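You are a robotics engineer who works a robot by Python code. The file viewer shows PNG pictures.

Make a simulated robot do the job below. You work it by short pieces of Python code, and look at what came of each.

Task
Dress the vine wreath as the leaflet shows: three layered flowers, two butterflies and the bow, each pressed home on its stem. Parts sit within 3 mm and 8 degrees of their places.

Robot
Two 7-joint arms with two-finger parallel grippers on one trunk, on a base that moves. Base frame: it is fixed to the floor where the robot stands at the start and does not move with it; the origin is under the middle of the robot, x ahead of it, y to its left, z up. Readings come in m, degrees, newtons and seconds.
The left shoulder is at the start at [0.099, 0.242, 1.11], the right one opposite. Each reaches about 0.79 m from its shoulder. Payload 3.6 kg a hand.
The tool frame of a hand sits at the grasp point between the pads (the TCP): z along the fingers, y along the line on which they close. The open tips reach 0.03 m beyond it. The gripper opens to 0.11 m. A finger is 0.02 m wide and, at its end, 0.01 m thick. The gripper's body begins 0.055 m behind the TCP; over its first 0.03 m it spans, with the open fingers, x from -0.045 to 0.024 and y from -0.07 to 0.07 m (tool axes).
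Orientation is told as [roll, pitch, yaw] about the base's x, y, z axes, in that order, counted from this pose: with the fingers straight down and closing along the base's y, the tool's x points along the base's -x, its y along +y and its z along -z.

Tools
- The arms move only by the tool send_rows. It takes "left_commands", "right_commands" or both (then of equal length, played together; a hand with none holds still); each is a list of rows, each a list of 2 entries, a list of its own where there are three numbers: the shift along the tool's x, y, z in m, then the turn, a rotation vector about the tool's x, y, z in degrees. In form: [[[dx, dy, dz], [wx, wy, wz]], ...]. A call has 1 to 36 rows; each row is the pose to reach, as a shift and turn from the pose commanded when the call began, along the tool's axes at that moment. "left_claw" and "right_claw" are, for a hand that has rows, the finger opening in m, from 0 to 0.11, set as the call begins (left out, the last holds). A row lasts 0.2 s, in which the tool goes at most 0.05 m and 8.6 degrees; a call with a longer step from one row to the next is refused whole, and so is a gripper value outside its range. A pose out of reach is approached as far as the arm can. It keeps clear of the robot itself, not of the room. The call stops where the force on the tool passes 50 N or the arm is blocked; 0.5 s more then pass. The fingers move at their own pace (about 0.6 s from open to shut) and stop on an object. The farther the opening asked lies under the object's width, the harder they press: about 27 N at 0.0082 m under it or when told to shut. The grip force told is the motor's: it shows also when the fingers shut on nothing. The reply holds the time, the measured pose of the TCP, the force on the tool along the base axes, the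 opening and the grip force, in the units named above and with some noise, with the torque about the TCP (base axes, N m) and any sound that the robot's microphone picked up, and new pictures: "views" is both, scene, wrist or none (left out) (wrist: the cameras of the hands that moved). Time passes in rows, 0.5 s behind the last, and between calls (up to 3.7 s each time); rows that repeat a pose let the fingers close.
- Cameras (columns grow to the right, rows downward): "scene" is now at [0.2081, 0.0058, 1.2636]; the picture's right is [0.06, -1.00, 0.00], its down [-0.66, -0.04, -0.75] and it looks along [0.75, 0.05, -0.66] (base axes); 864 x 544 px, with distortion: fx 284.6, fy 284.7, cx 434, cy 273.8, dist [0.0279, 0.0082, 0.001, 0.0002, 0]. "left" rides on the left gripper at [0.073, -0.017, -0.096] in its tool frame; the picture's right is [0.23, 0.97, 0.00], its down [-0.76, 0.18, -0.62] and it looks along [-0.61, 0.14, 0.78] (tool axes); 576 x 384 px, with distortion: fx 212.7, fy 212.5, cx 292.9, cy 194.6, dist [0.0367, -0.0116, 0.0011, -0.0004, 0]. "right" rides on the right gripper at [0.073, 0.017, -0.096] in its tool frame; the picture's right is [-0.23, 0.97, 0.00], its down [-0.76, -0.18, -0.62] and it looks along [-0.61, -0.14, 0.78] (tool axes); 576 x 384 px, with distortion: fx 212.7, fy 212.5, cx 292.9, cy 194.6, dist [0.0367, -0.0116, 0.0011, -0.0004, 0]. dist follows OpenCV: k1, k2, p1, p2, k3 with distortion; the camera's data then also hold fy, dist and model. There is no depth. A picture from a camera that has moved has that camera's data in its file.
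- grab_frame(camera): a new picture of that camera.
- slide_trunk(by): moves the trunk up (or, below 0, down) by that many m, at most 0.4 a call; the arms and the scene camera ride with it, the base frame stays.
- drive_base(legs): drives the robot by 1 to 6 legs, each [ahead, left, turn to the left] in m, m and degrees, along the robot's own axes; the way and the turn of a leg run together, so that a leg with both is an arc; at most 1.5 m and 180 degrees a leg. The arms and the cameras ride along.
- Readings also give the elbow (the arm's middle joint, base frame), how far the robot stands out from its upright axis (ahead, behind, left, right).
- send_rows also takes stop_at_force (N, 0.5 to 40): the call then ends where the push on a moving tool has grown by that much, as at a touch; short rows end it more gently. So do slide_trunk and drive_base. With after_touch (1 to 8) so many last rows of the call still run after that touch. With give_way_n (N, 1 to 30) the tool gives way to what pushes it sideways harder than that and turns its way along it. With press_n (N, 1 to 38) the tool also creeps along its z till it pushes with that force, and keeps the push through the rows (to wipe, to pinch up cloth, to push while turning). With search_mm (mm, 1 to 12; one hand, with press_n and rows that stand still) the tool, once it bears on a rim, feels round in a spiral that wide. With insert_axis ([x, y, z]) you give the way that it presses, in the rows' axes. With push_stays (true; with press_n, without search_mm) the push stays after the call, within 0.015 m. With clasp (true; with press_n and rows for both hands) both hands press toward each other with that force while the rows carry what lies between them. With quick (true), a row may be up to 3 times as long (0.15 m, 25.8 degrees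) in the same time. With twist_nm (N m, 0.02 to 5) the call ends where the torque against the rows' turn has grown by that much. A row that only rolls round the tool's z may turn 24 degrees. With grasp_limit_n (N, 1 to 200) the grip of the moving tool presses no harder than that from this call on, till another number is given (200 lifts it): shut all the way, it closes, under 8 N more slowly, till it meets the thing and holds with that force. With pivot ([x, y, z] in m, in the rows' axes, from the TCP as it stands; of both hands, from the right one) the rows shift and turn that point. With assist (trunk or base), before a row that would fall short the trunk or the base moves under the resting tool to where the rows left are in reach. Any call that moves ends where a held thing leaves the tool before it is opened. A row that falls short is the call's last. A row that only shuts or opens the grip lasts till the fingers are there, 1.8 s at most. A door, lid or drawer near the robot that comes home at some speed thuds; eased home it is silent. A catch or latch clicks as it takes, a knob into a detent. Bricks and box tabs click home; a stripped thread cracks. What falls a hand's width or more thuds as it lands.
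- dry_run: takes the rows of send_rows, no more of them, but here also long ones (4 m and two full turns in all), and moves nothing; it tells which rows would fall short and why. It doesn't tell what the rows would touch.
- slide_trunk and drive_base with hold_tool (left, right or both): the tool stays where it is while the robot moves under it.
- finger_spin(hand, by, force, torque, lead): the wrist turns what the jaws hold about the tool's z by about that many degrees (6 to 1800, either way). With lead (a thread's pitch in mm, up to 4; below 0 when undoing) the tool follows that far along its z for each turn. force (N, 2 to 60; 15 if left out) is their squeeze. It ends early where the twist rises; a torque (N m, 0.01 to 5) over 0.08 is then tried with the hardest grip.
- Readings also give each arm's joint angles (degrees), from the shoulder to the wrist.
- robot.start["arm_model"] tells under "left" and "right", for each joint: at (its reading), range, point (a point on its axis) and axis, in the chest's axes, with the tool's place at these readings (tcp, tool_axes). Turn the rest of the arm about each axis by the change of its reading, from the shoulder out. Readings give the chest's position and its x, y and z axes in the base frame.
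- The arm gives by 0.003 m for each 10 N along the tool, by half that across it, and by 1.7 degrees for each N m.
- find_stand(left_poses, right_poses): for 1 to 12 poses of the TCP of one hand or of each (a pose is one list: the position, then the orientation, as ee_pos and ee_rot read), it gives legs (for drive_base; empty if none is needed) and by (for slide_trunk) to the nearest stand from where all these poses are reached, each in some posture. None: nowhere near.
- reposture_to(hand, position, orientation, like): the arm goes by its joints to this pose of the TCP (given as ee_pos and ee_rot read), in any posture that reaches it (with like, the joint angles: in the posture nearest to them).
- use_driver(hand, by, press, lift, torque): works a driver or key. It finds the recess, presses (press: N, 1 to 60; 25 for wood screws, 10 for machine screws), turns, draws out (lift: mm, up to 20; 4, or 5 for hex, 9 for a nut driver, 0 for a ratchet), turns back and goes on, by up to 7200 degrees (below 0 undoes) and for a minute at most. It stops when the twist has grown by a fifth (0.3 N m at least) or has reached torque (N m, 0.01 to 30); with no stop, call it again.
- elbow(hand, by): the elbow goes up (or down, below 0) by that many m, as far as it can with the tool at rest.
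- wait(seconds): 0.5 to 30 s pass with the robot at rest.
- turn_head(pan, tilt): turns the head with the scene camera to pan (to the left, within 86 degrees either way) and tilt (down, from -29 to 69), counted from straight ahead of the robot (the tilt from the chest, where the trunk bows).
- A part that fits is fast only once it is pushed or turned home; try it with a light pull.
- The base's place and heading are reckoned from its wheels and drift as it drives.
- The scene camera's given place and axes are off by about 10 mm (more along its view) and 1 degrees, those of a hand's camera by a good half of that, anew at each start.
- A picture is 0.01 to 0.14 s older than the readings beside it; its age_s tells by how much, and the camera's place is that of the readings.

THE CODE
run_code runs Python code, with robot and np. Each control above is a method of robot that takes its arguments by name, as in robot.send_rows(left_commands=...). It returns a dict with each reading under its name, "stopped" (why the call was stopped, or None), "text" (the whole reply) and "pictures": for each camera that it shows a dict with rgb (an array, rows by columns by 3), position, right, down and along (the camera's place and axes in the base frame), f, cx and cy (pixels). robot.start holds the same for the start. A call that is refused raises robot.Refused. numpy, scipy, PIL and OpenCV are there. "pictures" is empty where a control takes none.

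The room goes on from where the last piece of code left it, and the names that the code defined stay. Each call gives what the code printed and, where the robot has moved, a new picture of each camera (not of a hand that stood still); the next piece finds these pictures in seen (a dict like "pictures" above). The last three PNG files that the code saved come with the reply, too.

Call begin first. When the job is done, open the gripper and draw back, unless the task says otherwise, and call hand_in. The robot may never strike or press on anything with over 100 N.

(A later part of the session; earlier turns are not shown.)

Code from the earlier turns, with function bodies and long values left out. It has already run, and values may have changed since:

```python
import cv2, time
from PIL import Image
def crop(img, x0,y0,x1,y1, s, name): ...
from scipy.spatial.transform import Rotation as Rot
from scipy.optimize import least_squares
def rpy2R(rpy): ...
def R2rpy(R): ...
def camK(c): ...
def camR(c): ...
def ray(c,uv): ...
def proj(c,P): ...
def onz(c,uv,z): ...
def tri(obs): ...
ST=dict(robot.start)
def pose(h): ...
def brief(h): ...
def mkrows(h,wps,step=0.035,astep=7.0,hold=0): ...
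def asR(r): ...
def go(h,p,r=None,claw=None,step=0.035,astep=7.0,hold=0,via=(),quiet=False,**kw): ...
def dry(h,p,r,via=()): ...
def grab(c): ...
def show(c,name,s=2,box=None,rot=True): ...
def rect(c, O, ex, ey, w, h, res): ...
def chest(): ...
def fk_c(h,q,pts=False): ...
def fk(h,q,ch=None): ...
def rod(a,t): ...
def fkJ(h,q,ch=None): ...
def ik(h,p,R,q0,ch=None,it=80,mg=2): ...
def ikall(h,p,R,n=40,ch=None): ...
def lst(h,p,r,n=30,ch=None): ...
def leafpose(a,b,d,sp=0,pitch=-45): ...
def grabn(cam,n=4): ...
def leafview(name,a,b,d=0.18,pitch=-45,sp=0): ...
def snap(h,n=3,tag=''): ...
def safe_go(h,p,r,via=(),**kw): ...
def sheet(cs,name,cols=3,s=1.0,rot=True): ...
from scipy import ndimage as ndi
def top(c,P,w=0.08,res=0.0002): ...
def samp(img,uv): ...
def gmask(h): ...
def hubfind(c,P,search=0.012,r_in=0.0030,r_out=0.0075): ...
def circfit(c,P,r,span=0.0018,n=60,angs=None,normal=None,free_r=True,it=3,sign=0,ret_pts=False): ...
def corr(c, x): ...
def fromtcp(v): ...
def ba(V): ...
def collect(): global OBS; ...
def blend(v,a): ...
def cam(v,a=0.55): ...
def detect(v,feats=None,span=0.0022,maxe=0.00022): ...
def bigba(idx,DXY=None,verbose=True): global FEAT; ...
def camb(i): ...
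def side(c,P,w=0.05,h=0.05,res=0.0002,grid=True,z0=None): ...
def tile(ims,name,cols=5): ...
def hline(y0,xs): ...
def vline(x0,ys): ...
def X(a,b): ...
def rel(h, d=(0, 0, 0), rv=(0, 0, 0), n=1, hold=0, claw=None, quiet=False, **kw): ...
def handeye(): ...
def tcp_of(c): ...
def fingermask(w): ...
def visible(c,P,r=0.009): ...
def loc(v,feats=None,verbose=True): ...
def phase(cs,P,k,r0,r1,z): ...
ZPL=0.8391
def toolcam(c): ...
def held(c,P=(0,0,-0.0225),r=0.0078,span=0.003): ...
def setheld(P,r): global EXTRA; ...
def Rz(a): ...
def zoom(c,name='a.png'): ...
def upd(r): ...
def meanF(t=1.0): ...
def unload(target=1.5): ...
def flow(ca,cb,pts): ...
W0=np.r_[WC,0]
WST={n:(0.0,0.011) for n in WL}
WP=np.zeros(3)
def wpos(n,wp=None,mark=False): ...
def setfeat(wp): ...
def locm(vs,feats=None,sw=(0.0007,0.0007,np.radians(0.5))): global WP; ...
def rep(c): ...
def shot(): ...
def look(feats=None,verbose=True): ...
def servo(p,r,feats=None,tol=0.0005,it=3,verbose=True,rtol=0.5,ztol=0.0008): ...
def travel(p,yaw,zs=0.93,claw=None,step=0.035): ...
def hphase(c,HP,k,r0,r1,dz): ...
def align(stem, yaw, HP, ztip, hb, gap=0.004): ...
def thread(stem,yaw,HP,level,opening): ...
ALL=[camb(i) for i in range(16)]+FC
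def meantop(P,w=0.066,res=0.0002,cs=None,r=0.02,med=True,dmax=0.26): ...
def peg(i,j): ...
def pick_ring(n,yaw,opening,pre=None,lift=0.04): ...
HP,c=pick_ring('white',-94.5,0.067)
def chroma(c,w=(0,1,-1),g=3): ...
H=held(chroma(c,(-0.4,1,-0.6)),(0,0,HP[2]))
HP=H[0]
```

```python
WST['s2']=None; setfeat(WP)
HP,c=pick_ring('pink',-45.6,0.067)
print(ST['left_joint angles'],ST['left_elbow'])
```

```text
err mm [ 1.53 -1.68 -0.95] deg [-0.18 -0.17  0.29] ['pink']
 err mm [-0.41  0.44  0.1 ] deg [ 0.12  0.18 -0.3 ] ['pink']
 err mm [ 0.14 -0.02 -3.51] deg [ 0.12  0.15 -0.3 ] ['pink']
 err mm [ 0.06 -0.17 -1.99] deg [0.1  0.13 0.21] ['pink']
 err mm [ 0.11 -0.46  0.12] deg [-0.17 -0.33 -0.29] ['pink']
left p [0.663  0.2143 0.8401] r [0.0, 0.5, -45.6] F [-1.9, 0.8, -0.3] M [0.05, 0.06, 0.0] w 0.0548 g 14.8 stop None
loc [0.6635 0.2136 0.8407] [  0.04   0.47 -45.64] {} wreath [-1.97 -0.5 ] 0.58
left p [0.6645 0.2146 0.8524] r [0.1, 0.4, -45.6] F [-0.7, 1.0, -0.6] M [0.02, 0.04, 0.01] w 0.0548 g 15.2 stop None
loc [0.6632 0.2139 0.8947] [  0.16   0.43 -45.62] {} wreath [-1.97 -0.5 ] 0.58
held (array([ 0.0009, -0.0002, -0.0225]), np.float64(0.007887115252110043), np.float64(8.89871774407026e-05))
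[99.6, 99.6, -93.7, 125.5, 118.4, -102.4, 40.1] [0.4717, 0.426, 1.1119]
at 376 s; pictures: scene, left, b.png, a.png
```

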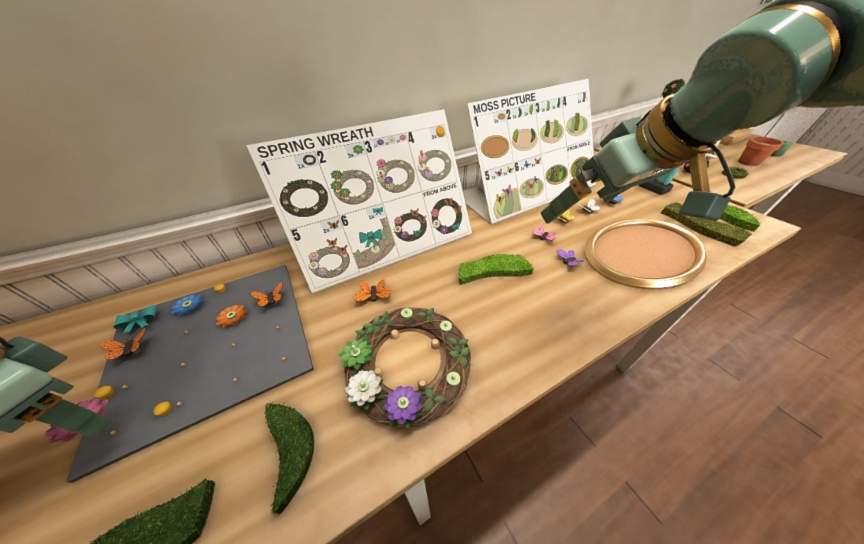

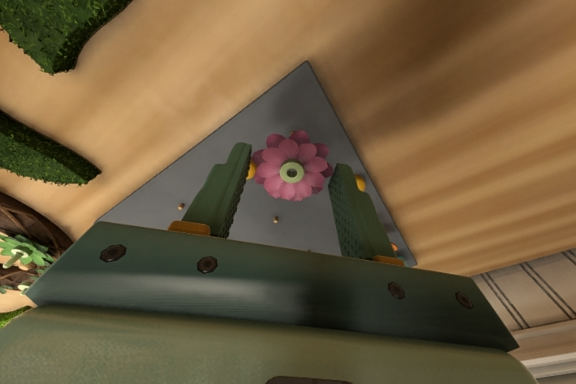

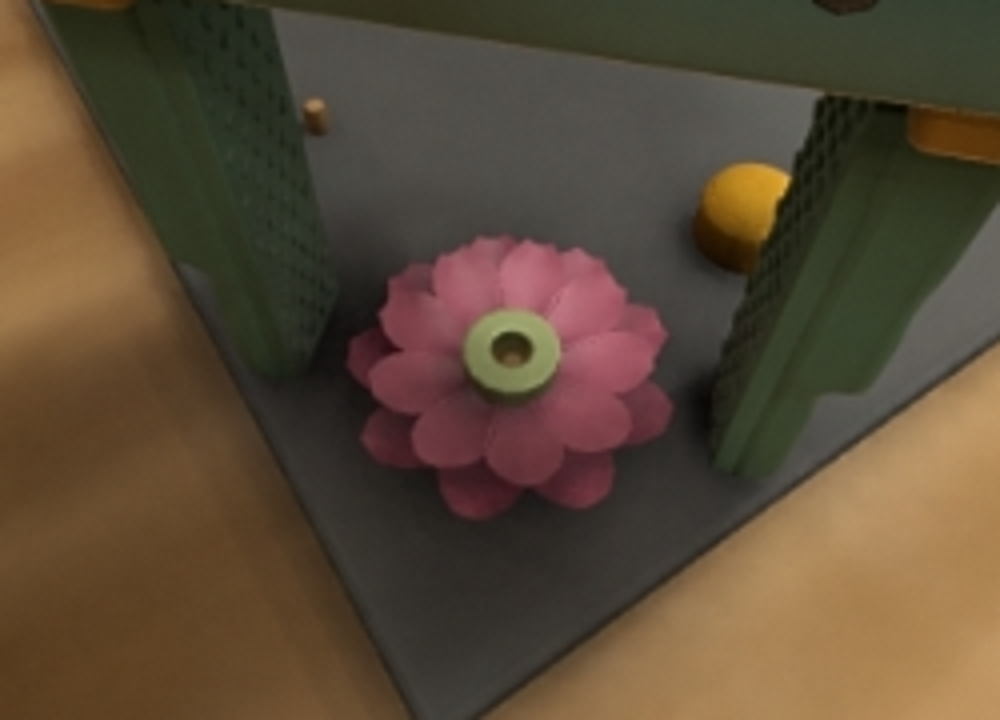

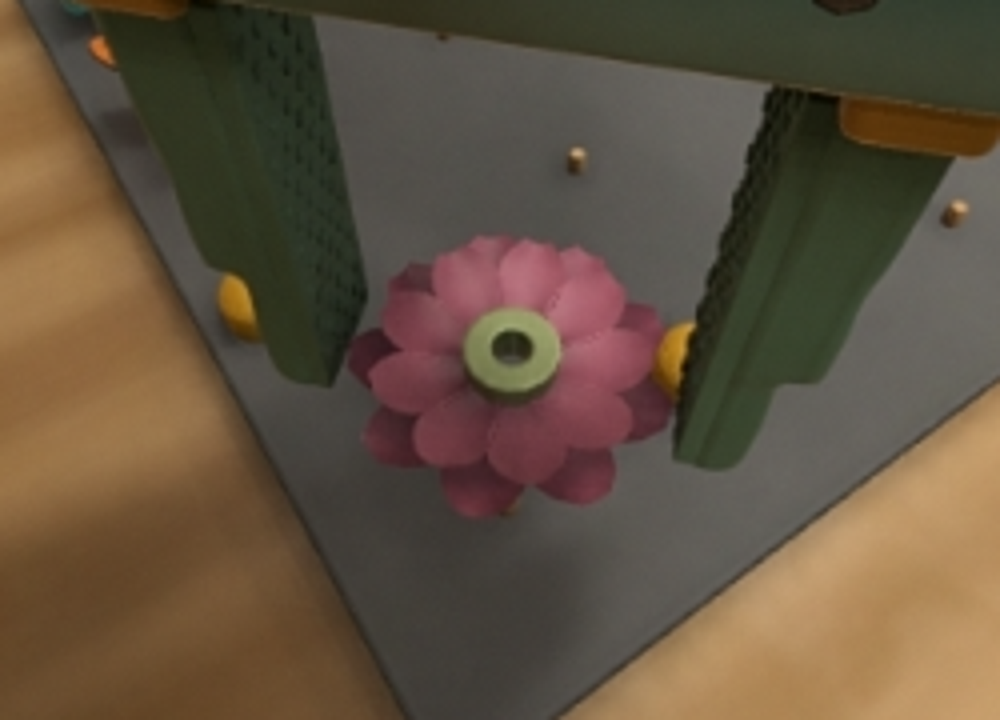

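```python
ok=thread('s1',-27.5,HP,1,0.066); print(ok)
if ok:
    travel([0.55,-0.14,0.95],-100,claw=0.11); c=look()
    Image.fromarray(top(c,np.r_[W0[:2],0.840],0.25,0.00025)).save('c.png')
```

```text
err mm [-1.29  0.33  1.65] deg [ 0.14 -0.06  0.07] ['s5']
 err mm [ 0.31 -0.56 -0.47] deg [0.18 0.05 0.11] ['s5']
 err mm [0.41 0.67 0.17] deg [ 0.22 -0.02  0.07] ['s5']
 err mm [0.38 0.67 0.21] deg [ 0.22 -0.02  0.08] ['s5']
 err mm [-1.44  0.27 -0.07] deg [ 0.23 -0.01  0.04] ['s5']
 err mm [ 0.63 -0.92 -1.22] deg [0.05 0.06 0.06] ['s5']
 err mm [-0.49  0.7   0.46] deg [0.11 0.05 0.06] ['s5']
left p [ 0.6051 -0.1209  0.8758] r [0.0, 0.0, -27.5] F [-0.6, 1.0, -0.2] M [0.0, -0.03, 0.01] w 0.0548 g 15.2 stop None
loc [ 0.6056 -0.121   0.8767] [ -0.09  -0.01 -27.53] {'s5': [-0.0, 0.0]} wreath [-1.9  -0.73] 0.62
err [ 0.15 -0.18] (array([ 0.0009, -0.0001, -0.0225]), np.float64(0.00799454141407829), np.float64(9.707041664058986e-05))
left p [ 0.6064 -0.1219  0.8661] r [0.0, 0.0, -27.5] F [-0.5, 0.8, 2.1] M [0.03, 0.01, 0.02] w 0.0548 g 15.3 stop stopped in row 13 (left hand): the force on the tool changed by as much as was asked; the commanded pose now lies on the row's line, as far along as the tool got
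loc [ 0.6061 -0.1216  0.8659] [ -0.05  -0.05 -27.55] {'s5': [-0.0, -0.0]} wreath [-1.7  -0.59] 0.8
over seat mm -0.79 err [-0.37  0.65]
left p [ 0.6063 -0.1219  0.866 ] r [0.0, -0.2, -27.5] F [0.2, 1.7, 9.2] M [0.07, 0.0, -0.04] w 0.0548 g 14.8 stop None
mean F [0.62, 0.91, 8.89] p [0.6063, -0.1219, 0.866] w 0.0548
left p [ 0.6065 -0.122   0.8657] r [0.0, -0.1, -27.5] F [-0.1, 0.8, -0.6] M [0.01, -0.01, -0.02] w 0.0659 g 0.0 stop None
loc [ 0.606  -0.1214  0.9267] [ -0.03  -0.07 -27.52] {'s1': [0.0, -0.0], 's5': [0.0, -0.0]} wreath [-1.33 -1.12] 0.84
True
loc [ 0.5505 -0.1389  0.949 ] [  -0.17   -0.06 -100.05] {'s1': [0.2, -0.2], 's3': [-0.2, -0.2], 's4': [0.1, 0.1], 's5': [-0.1, 0.0]} wreath [-1.88 -0.84] 0.65
at 399 s; pictures: scene, left, a.png, b.png, c.png
```

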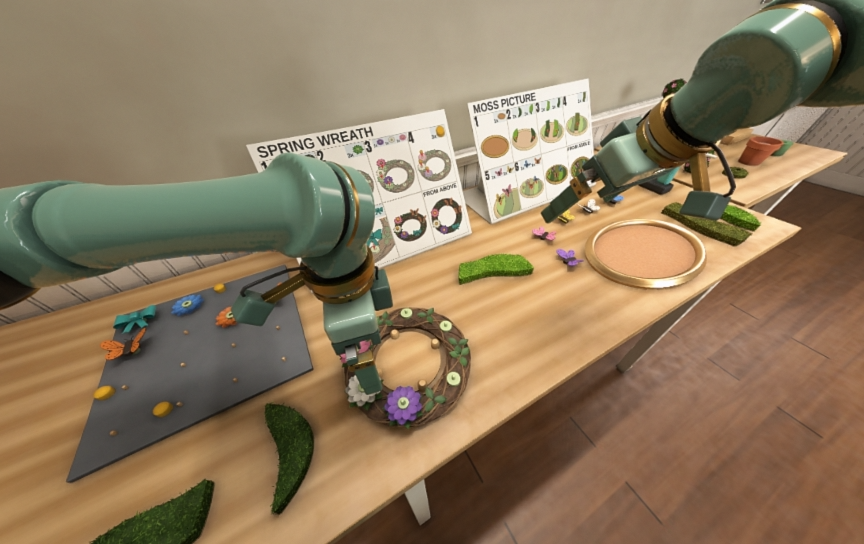

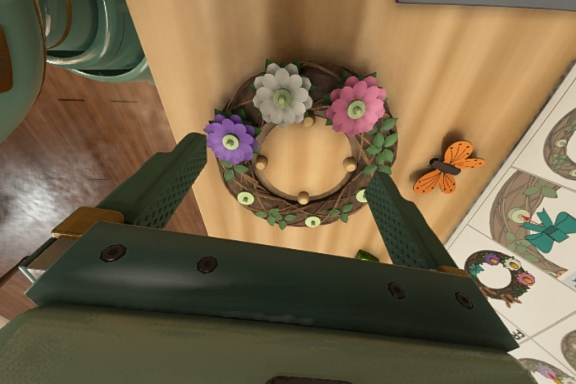

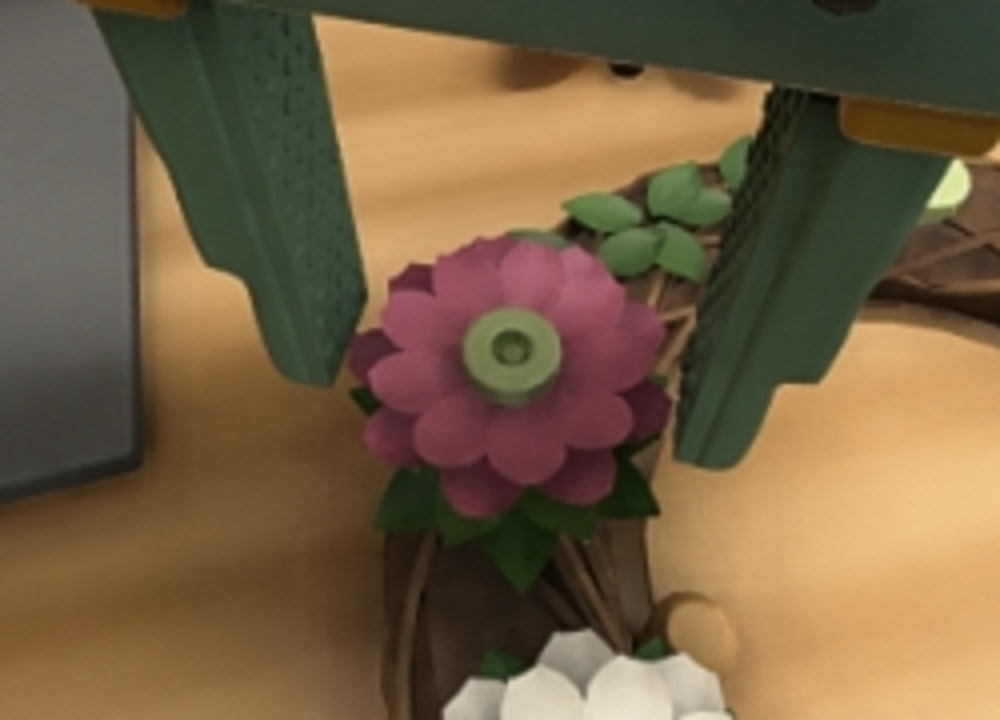

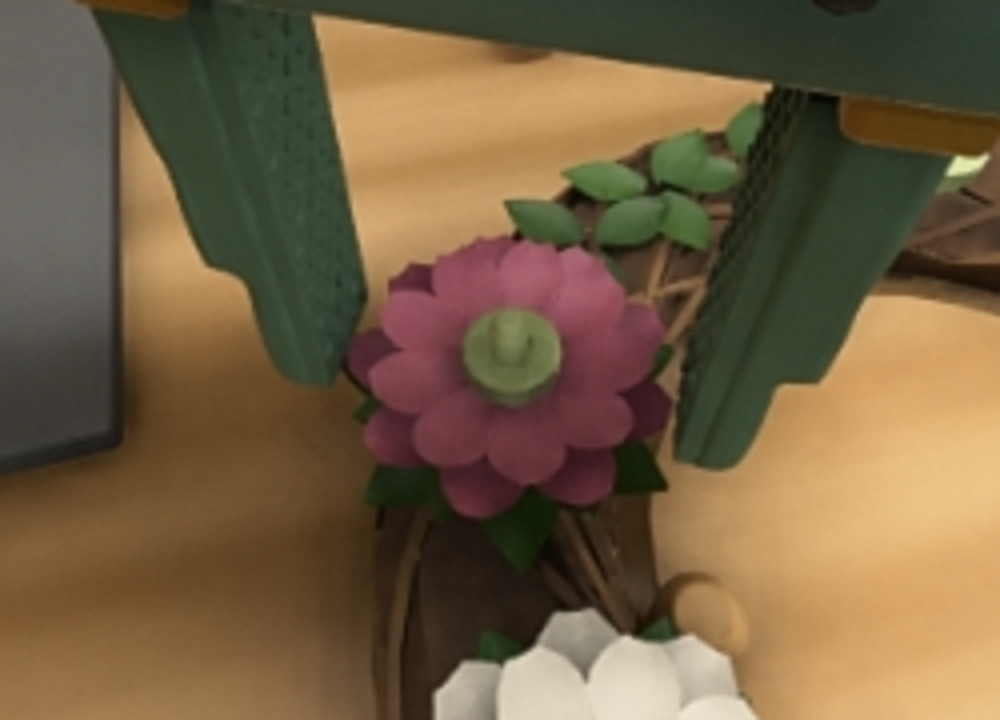

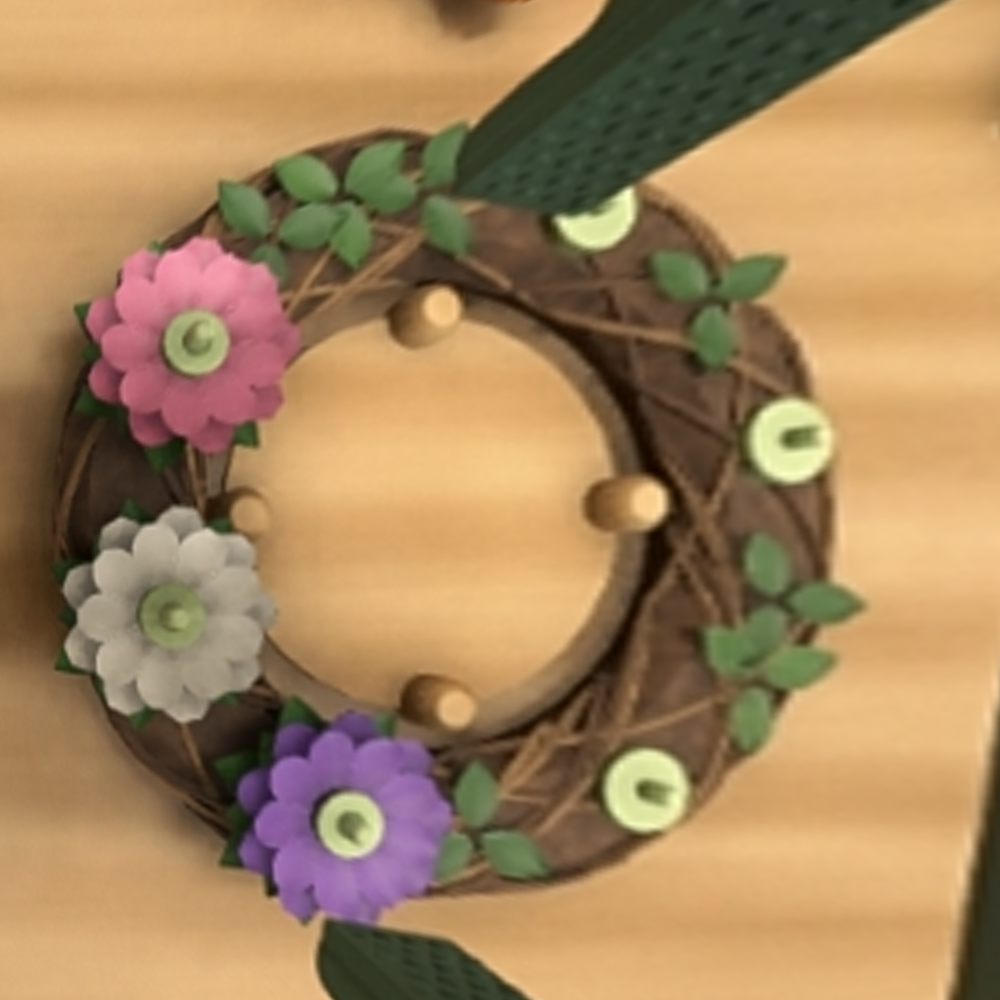

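```python
def capmodel(P,r=0.0095,h1=0.010,h2=0.003):
    a=np.linspace(0,2*np.pi,48,endpoint=False); D=np.c_[np.cos(a),np.sin(a),0*a]; out=[P+r*D]
    for t in np.linspace(0,np.pi/2,7): out.append(P+r*np.cos(t)*D+[0,0,h1+h2*np.sin(t)])
    return np.vstack(out)
def hullpts(c,pts):
    uv=proj(c,pts).astype(np.float32); return cv2.convexHull(uv).reshape(-1,2)
def sdist(hull,U):
    E=np.roll(hull,-1,0)-hull; L=np.linalg.norm(E,axis=1); k=L>1e-4; N=np.c_[E[:,1],-E[:,0]][k]/L[k,None]
    if ((hull.mean(0)-hull[k])*N).sum()>0: N=-N
    return ((U[:,None,:]-hull[k][None])*N[None]).sum(2).max(1)
def yellow(c):
    f=c['rgb'].astype(np.float32); return (f[...,0]-f[...,2])/(f[...,0]+f[...,2]+15), f[...,0]-f[...,2]
def capedges(c,P,n=40,mask=None):
    hull=hullpts(c,capmodel(P)); m=hull.mean(0); S=yellow(c)[1]; out=[]
    for a in np.linspace(0,2*np.pi,n,endpoint=False):
        d=np.array([np.cos(a),np.sin(a)]); t=np.arange(0,60,0.1); r0=t[np.argmin(abs(sdist(hull,m+t[:,None]*d)))]
        t=np.arange(max(r0-4,1),r0+4,0.1); U=m+t[:,None]*d; s=ndi.map_coordinates(S,[U[:,1],U[:,0]],order=1)
        g=-ndi.gaussian_filter1d(s,5,order=1); j=g.argmax()
        if 5<j<len(t)-6 and g[j]>1.0 and (mask is None or not mask[int(U[j,1]),int(U[j,0])]): out.append(U[j])
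    return np.array(out)
CAP=dict(y1=np.array([0.6665,0.1600,0.809]),y2=np.array([0.7375,0.2345,0.809]),y3=np.array([0.8985,0.0880,0.809]))
shape=np.array([0.0095,0.010,0.003])
for it in range(2):
    ob=[(n,c,capedges(c,P)) for n,P in CAP.items() for c in ALL if visible(c,P+[0,0,0.006],0.015) and np.linalg.norm(c['position']-P)<0.28]
    ob=[o for o in ob if len(o[2])>15]; cn=list(CAP)
    f=lambda x: np.concatenate([sdist(hullpts(c,capmodel(np.r_[x[3+2*cn.index(n):5+2*cn.index(n)],0.809],*x[:3])),U) for n,c,U in ob])
    s=least_squares(f,np.r_[shape,np.concatenate([CAP[n][:2] for n in cn])],x_scale=1e-3,diff_step=None,loss='soft_l1',f_scale=0.3,jac=lambda x:np.array([(f(x+1e-4*e)-f(x-1e-4*e))/2e-4 for e in np.eye(len(x))]).T)
    shape=s.x[:3]
    for k,n in enumerate(cn): CAP[n][:2]=s.x[3+2*k:5+2*k]
    print(shape,CAP,np.median(abs(s.fun)),[sum(o[0]==n for o in ob) for n in cn])
ims=[]
for n,c,U in ob[::2][:10]: ims.append(side(c,CAP[n]+[0,0,0.008],0.04,0.04,0.000125))
tile(ims,'a.png')
```

```text
[0.009  0.0103 0.0026] {'y1': array([0.666 , 0.1587, 0.809 ]), 'y2': array([0.7392, 0.2374, 0.809 ]), 'y3': array([0.9046, 0.0881, 0.809 ])} 0.2619614347542595 [7, 8, 5]
[0.0091 0.01   0.0027] {'y1': array([0.666 , 0.1587, 0.809 ]), 'y2': array([0.7396, 0.238 , 0.809 ]), 'y3': array([0.9063, 0.0881, 0.809 ])} 0.1877831238992837 [7, 7, 8]
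at 399 s; pictures: a.png
```

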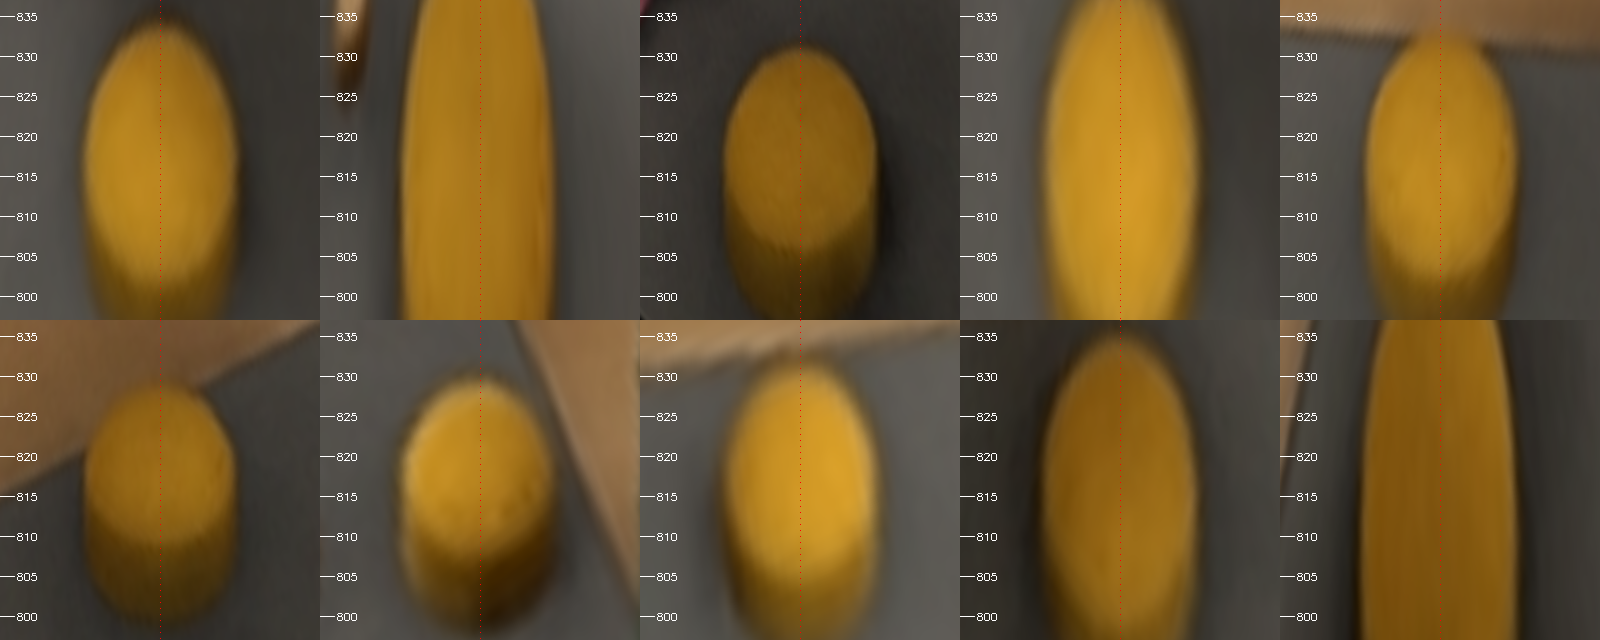

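```python
def capfit(c,P,span=0.002):
    return circfit(chroma(c,(0.7,0.3,-0.6),1.2),P,0.0094,span=span,sign=-1,it=4)
def capheld(c,hz):
    angs=np.radians(np.r_[np.arange(-55,56,5),np.arange(125,236,5)])
    return circfit(chroma(toolcam(c),(0.7,0.3,-0.6),1.2),(0,0,hz),0.0094,span=0.002,sign=-1,it=4,angs=angs)
def pick_cap(n,yaw):
    P=CAP[n]+[0,0,0.010]
    travel([P[0],P[1],0.872],yaw,claw=0.038)
    def rel_err():
        c=look(verbose=False); Q,r,e=capfit(c,P,0.003); print(' cap at',Q,round(r*1e3,2),round(e*1e3,2),'tcp',c['p'],np.round(R2rpy(c['R']),1)); return c,Q
    c,Q=rel_err()
    r=rel('left',np.r_[(Q-c['p'])[:2],0.845-c['p'][2]],Rot.from_matrix(rpy2R([0,0,yaw])@c['R'].T).as_rotvec(degrees=True),n=8,hold=2,stop_at_force=3,quiet=True); assert not r['stopped']
    for k in range(4):
        c,Q=rel_err(); e=np.r_[(Q-c['p'])[:2],ZPL+0.0016-c['p'][2]]
        if (np.linalg.norm(e[:2])<0.0007 and abs(e[2])<0.0008) or k==3: break
        rel('left',e*0.9,n=1,hold=2,quiet=True)
    zoom(c,'b.png')
    rel('left',[0,0,0],n=1,hold=5,claw=0.0,grasp_limit_n=7,quiet=True)
    rel('left',[0,0,0],n=1,hold=2,claw=0.0,grasp_limit_n=26)
    c=look(); hz=P[2]-c['p'][2]
    r=rel('left',[0,0,0.012],n=5,hold=1,stop_at_force=6); assert not r['stopped']
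    rel('left',[0,0,0.04],n=3,hold=1,quiet=True)
    c=look(); H=capheld(c,hz); setheld(H[0],0.011); print('held',H); zoom(c); return H[0],c
HP,c=pick_cap('y1',-75)
```

```text
cap at [0.6654 0.1592 0.819 ] 9.31 0.1 tcp [0.6645 0.1588 0.8725] [  0.1  -0.  -75. ]
 cap at [0.6661 0.1597 0.819 ] 9.38 0.18 tcp [0.6657 0.1596 0.8458] [  0.1  -0.  -74.9]
 cap at [0.6661 0.1587 0.819 ] 9.4 0.15 tcp [0.6655 0.159  0.8415] [  0.1  -0.1 -75. ]
 cap at [0.6661 0.1587 0.819 ] 9.36 0.2 tcp [0.666  0.1589 0.8411] [  0.1  -0.1 -75. ]
left p [0.6667 0.1591 0.8403] r [0.3, -0.2, -74.9] F [-0.4, 0.6, 0.3] M [-0.02, 0.01, 0.02] w 0.0177 g 26.3 stop None
loc [0.6668 0.1597 0.8405] [  0.29  -0.23 -74.88] {} wreath [-1.88 -0.84] 0.65
left p [0.6649 0.1593 0.8529] r [0.3, -0.3, -74.9] F [-0.7, 0.0, 0.6] M [0.0, 0.01, 0.01] w 0.0177 g 26.5 stop None
loc [0.6659 0.1591 0.8933] [  0.38  -0.25 -74.89] {'blue': [0.0, -0.0]} wreath [-1.88 -0.84] 0.65
held (array([-0.0002, -0.    , -0.0215]), np.float64(0.010101661930414918), np.float64(0.00036056178575999496))
at 412 s; pictures: scene, left, b.png, a.png
```

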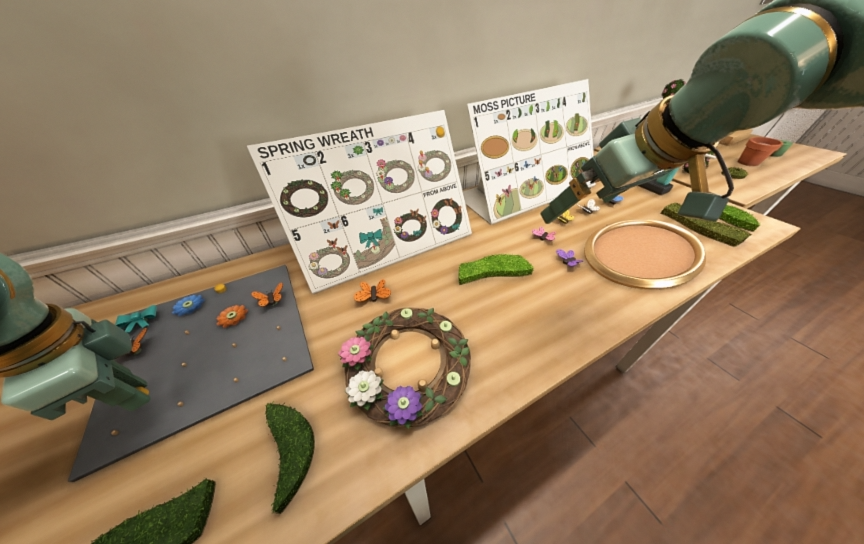

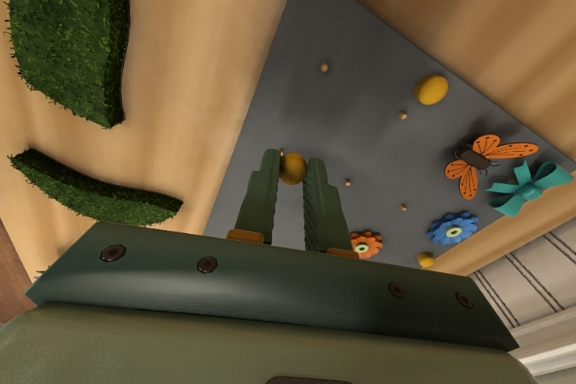

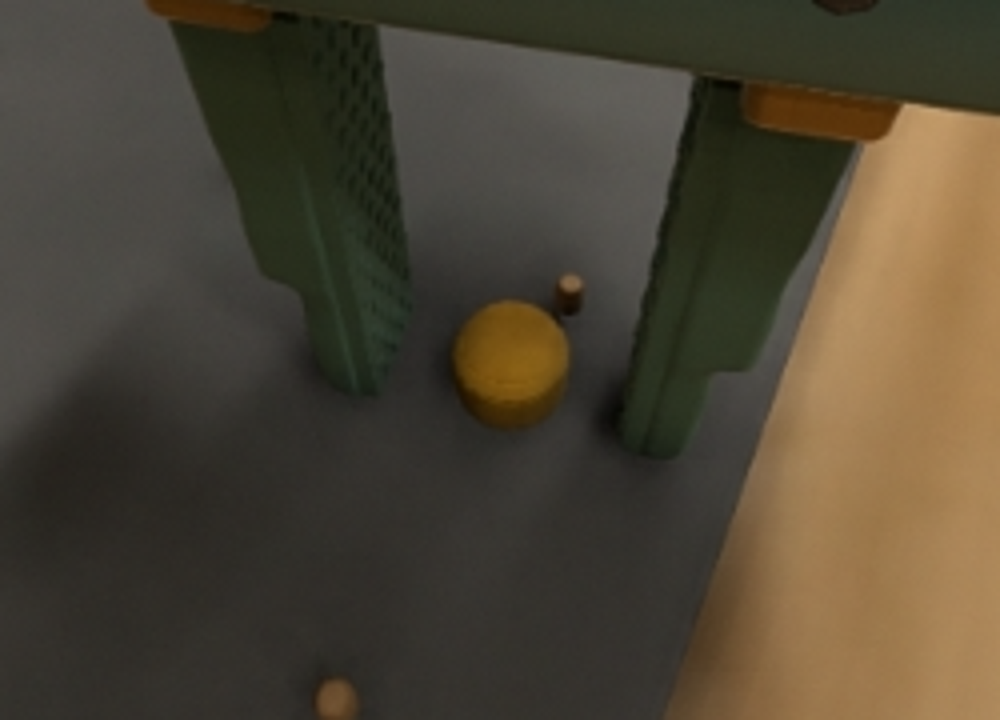

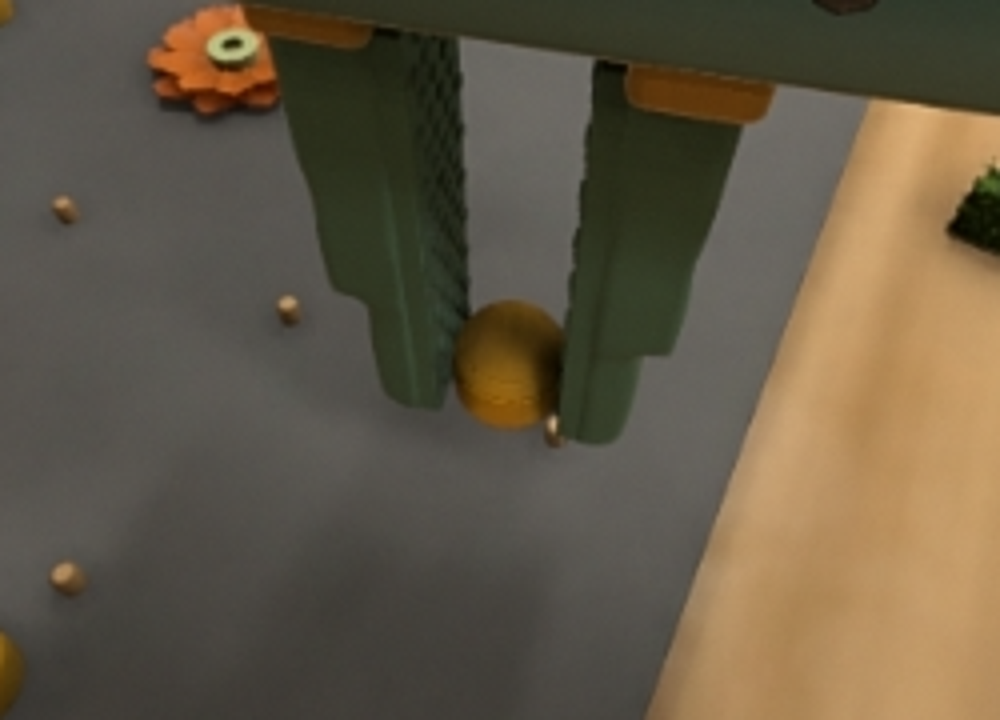

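```python
HP=np.array([0.0,-0.0001,-0.0215]); setheld(HP,0.011)
def cap_on(stem,yaw,HP):
    hb=HP[2]-0.010; zseat=0.8441-hb
    c,tgt=align(stem,yaw,HP,0.8545,hb); zoom(c,'b.png')
    r=rel('left',[0,0,zseat-0.002-c['p'][2]],n=18,hold=2,stop_at_force=4)
    c=look(); print('over seat mm',round((c['p'][2]-zseat)*1e3,2),'err',np.round((tgt(0)-c['p'])[:2]*1e3,2)); zoom(c,'a.png'); meanF(0.6)
    return c,zseat
c,zseat=cap_on('s3',-110,HP)
```

```text
err mm [ 0.4  -0.58 -0.61] deg [0.16 0.16 0.1 ] ['s1', 's5', 's6']
 err mm [ 0.33  0.12 -1.13] deg [0.09 0.1  0.03] ['s1', 's5', 's6']
  >> heard: snap
left p [ 0.4867 -0.159   0.8756] r [0.1, 0.1, -110.1] F [-0.7, 1.2, 1.7] M [0.07, 0.06, 0.02] w 0.0176 g 25.5 stop stopped in row 18 (left hand): the force on the tool changed by as much as was asked; the commanded pose now lies on the row's line, as far along as the tool got
  >> heard: snap
loc [ 0.4877 -0.1595  0.8758] [   0.08    0.04 -110.07] {'s1': [-0.0, -0.1], 's6': [-0.0, 0.0]} wreath [-1.67 -1.41] 1.06
over seat mm 0.21 err [ 0.24 -1.1 ]
mean F [-0.41, 1.47, 2.52] p [0.4867, -0.159, 0.8756] w 0.0176
at 422 s; pictures: scene, left, b.png, a.png
```

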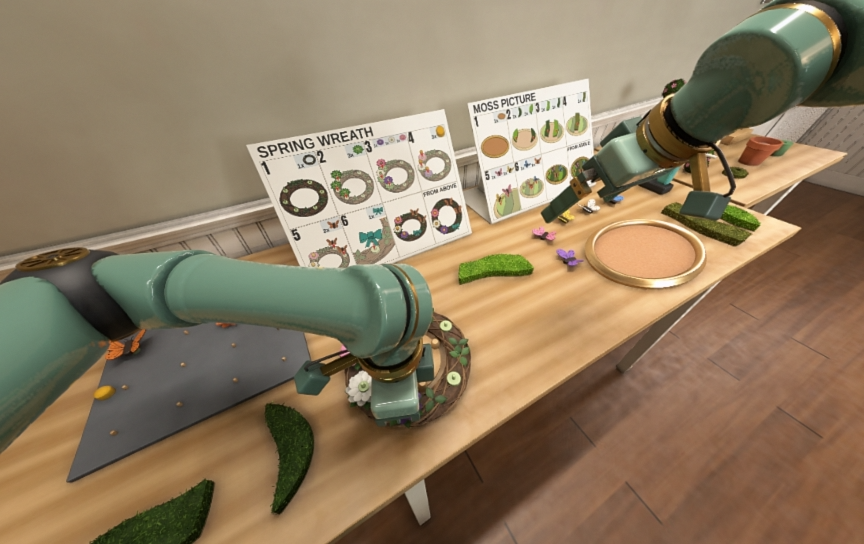

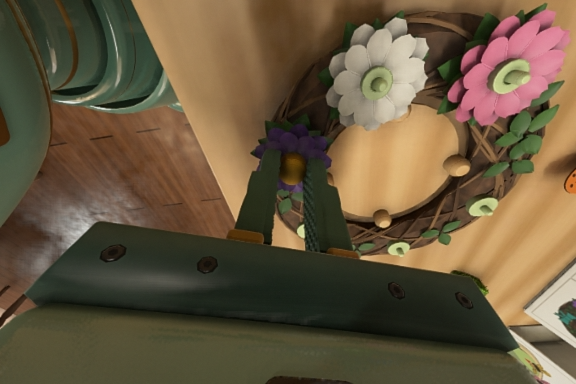

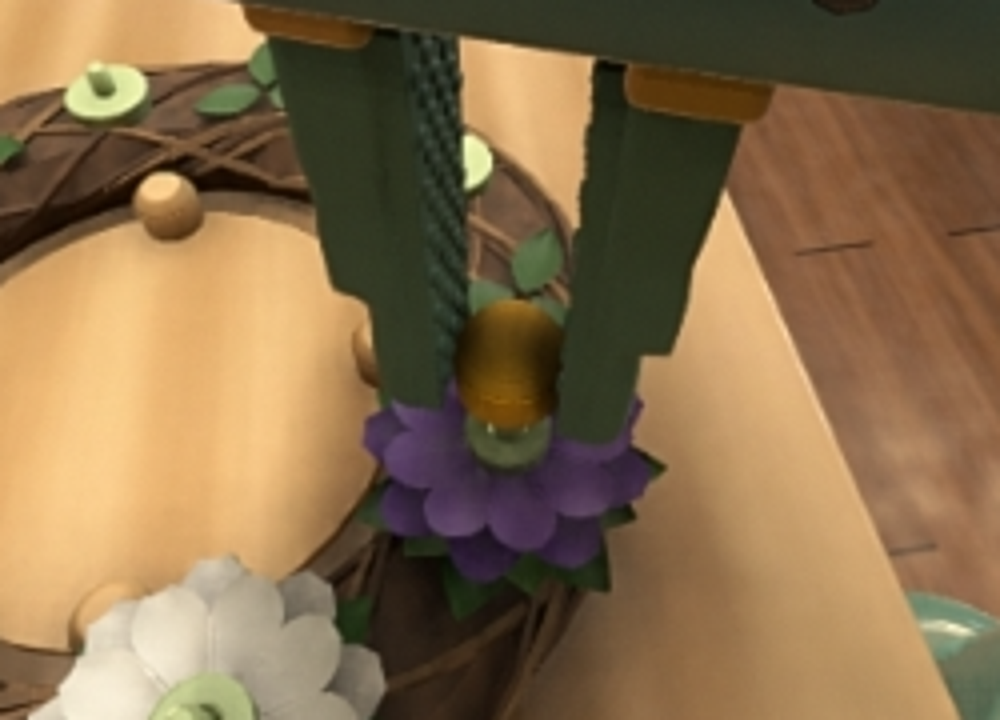

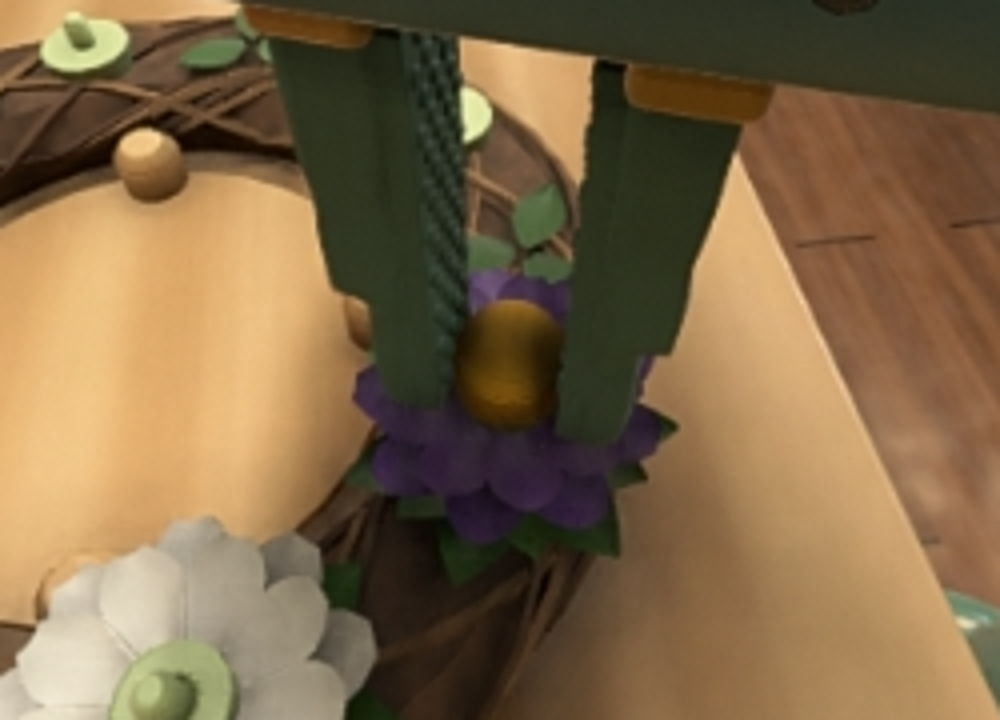

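```python
rel('left',[0,0,-0.0025],n=3,hold=2); meanF(0.6)
unload(1.0); ca=look()
for i in range(3):
    rel('left',[0,0,0.0008],n=1,hold=2,quiet=True); F=meanF(1.0)
    c=look(verbose=False); print(c['p'],flow(ca,c,dict(petal=(292,140),white=(375,82),s6=(483,207),pin=(457,165),pin2=(381,218),moss=(470,283),tableedge=(200,108))))
    if F[2]<-1.5: break
```

```text
left p [ 0.4867 -0.1589  0.8756] r [0.1, 0.1, -110.1] F [-0.2, 1.4, 6.6] M [0.09, 0.02, 0.01] w 0.0176 g 25.5 stop None
mean F [-0.43, 1.95, 6.97] p [0.4867, -0.1589, 0.8756] w 0.0176
mean F [-0.8, 1.75, 6.74] p [0.4867, -0.1589, 0.8756] w 0.0176
mean F [-1.42, 1.1, 0.82] p [0.4868, -0.1591, 0.8756] w 0.0176
loc [ 0.4877 -0.1597  0.8758] [   0.08    0.02 -110.01] {'s1': [-0.0, -0.1], 's6': [0.0, 0.0]} wreath [-1.53 -1.63] 1.13
mean F [0.28, -0.07, -1.35] p [0.4863, -0.1589, 0.8757] w 0.0176
[ 0.4874 -0.1597  0.876 ] {'petal': [-0.11999999731779099, 0.009999999776482582], 'white': [-0.019999999552965164, 0.029999999329447746], 's6': [-0.1599999964237213, -0.1599999964237213], 'pin': [0.2199999988079071, 0.019999999552965164], 'pin2': [0.3799999952316284, -0.05999999865889549], 'moss': [0.09000000357627869, -0.05999999865889549], 'tableedge': [0.009999999776482582, 0.019999999552965164]}
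mean F [-0.04, -0.03, -1.67] p [0.487, -0.1609, 0.8765] w 0.0176
[ 0.4874 -0.1601  0.8771] {'petal': [-0.27000001072883606, -0.07999999821186066], 'white': [-0.07999999821186066, -0.029999999329447746], 's6': [-0.800000011920929, -0.6600000262260437], 'pin': [-0.5400000214576721, -0.8100000023841858], 'pin2': [-0.23000000417232513, -0.8299999833106995], 'moss': [-0.4399999976158142, -0.4300000071525574], 'tableedge': [0.009999999776482582, 0.0]}
at 430 s; pictures: scene
```

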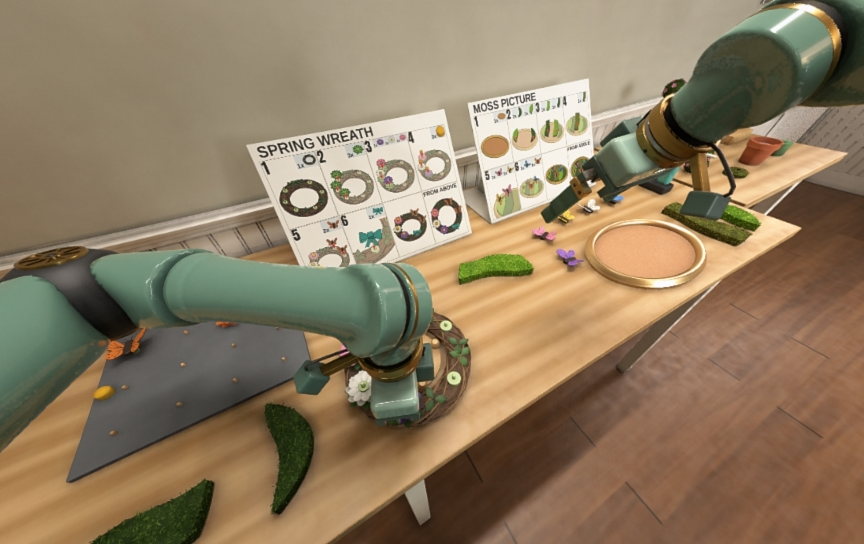

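```python
def release(opening,up=0.055):
    rel('left',[0,0,0],n=1,hold=3,claw=opening,quiet=True); setheld(None,0)
    r=rel('left',[0,0,up],n=5,hold=1,quiet=True,stop_at_force=4); assert not r['stopped']
rel('left',[0,0,-0.003],n=3,hold=2); meanF(0.6); unload(1.0)
release(0.034); WST['s3']=None; setfeat(WP)
c=look(); zoom(c,'c.png')
HP,c=pick_cap('y2',-75)
```

```text
left p [ 0.4867 -0.16    0.8762] r [0.0, -0.1, -110.1] F [-0.7, 0.9, 4.5] M [0.06, 0.06, 0.04] w 0.0176 g 26.0 stop None
mean F [-0.37, 1.14, 4.4] p [0.4867, -0.16, 0.8762] w 0.0176
mean F [0.01, 1.36, 3.95] p [0.4867, -0.1601, 0.8762] w 0.0176
mean F [-0.4, 1.71, 3.56] p [0.4867, -0.1601, 0.8762] w 0.0176
mean F [-0.9, 0.67, 0.94] p [0.4867, -0.1601, 0.8762] w 0.0176
loc [ 0.4868 -0.1602  0.9306] [   0.34   -0.07 -109.98] {'s1': [0.0, -0.0], 's6': [0.0, 0.0]} wreath [-2.34 -1.82] 1.14
 cap at [0.7383 0.2386 0.819 ] 9.29 0.1 tcp [0.7381 0.2377 0.872 ] [ -0.2   0.3 -74.9]
 cap at [0.7406 0.2382 0.819 ] 9.4 0.18 tcp [0.741  0.2383 0.8454] [ -0.   -0.1 -74.9]
 cap at [0.7398 0.2385 0.819 ] 9.26 0.17 tcp [0.7397 0.2385 0.8405] [  0.1  -0.1 -74.9]
left p [0.7383 0.2376 0.8408] r [-0.1, 0.1, -74.9] F [-0.2, 0.1, -0.1] M [-0.01, 0.03, 0.04] w 0.0182 g 23.7 stop None
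loc [0.7389 0.2381 0.8404] [ -0.09   0.05 -74.89] {} wreath [-2.34 -1.82] 1.14
left p [0.7407 0.2376 0.8521] r [-0.1, 0.0, -74.9] F [0.3, 0.7, -0.7] M [0.01, -0.01, -0.02] w 0.0182 g 23.9 stop None
loc [0.7402 0.2385 0.8931] [ -0.08   0.04 -74.9 ] {} wreath [-2.34 -1.82] 1.14
held (array([ 0.    ,  0.0003, -0.0214]), np.float64(0.010168540812040482), np.float64(0.00023491415843759423))
at 453 s; pictures: scene, left, c.png, b.png, a.png
```

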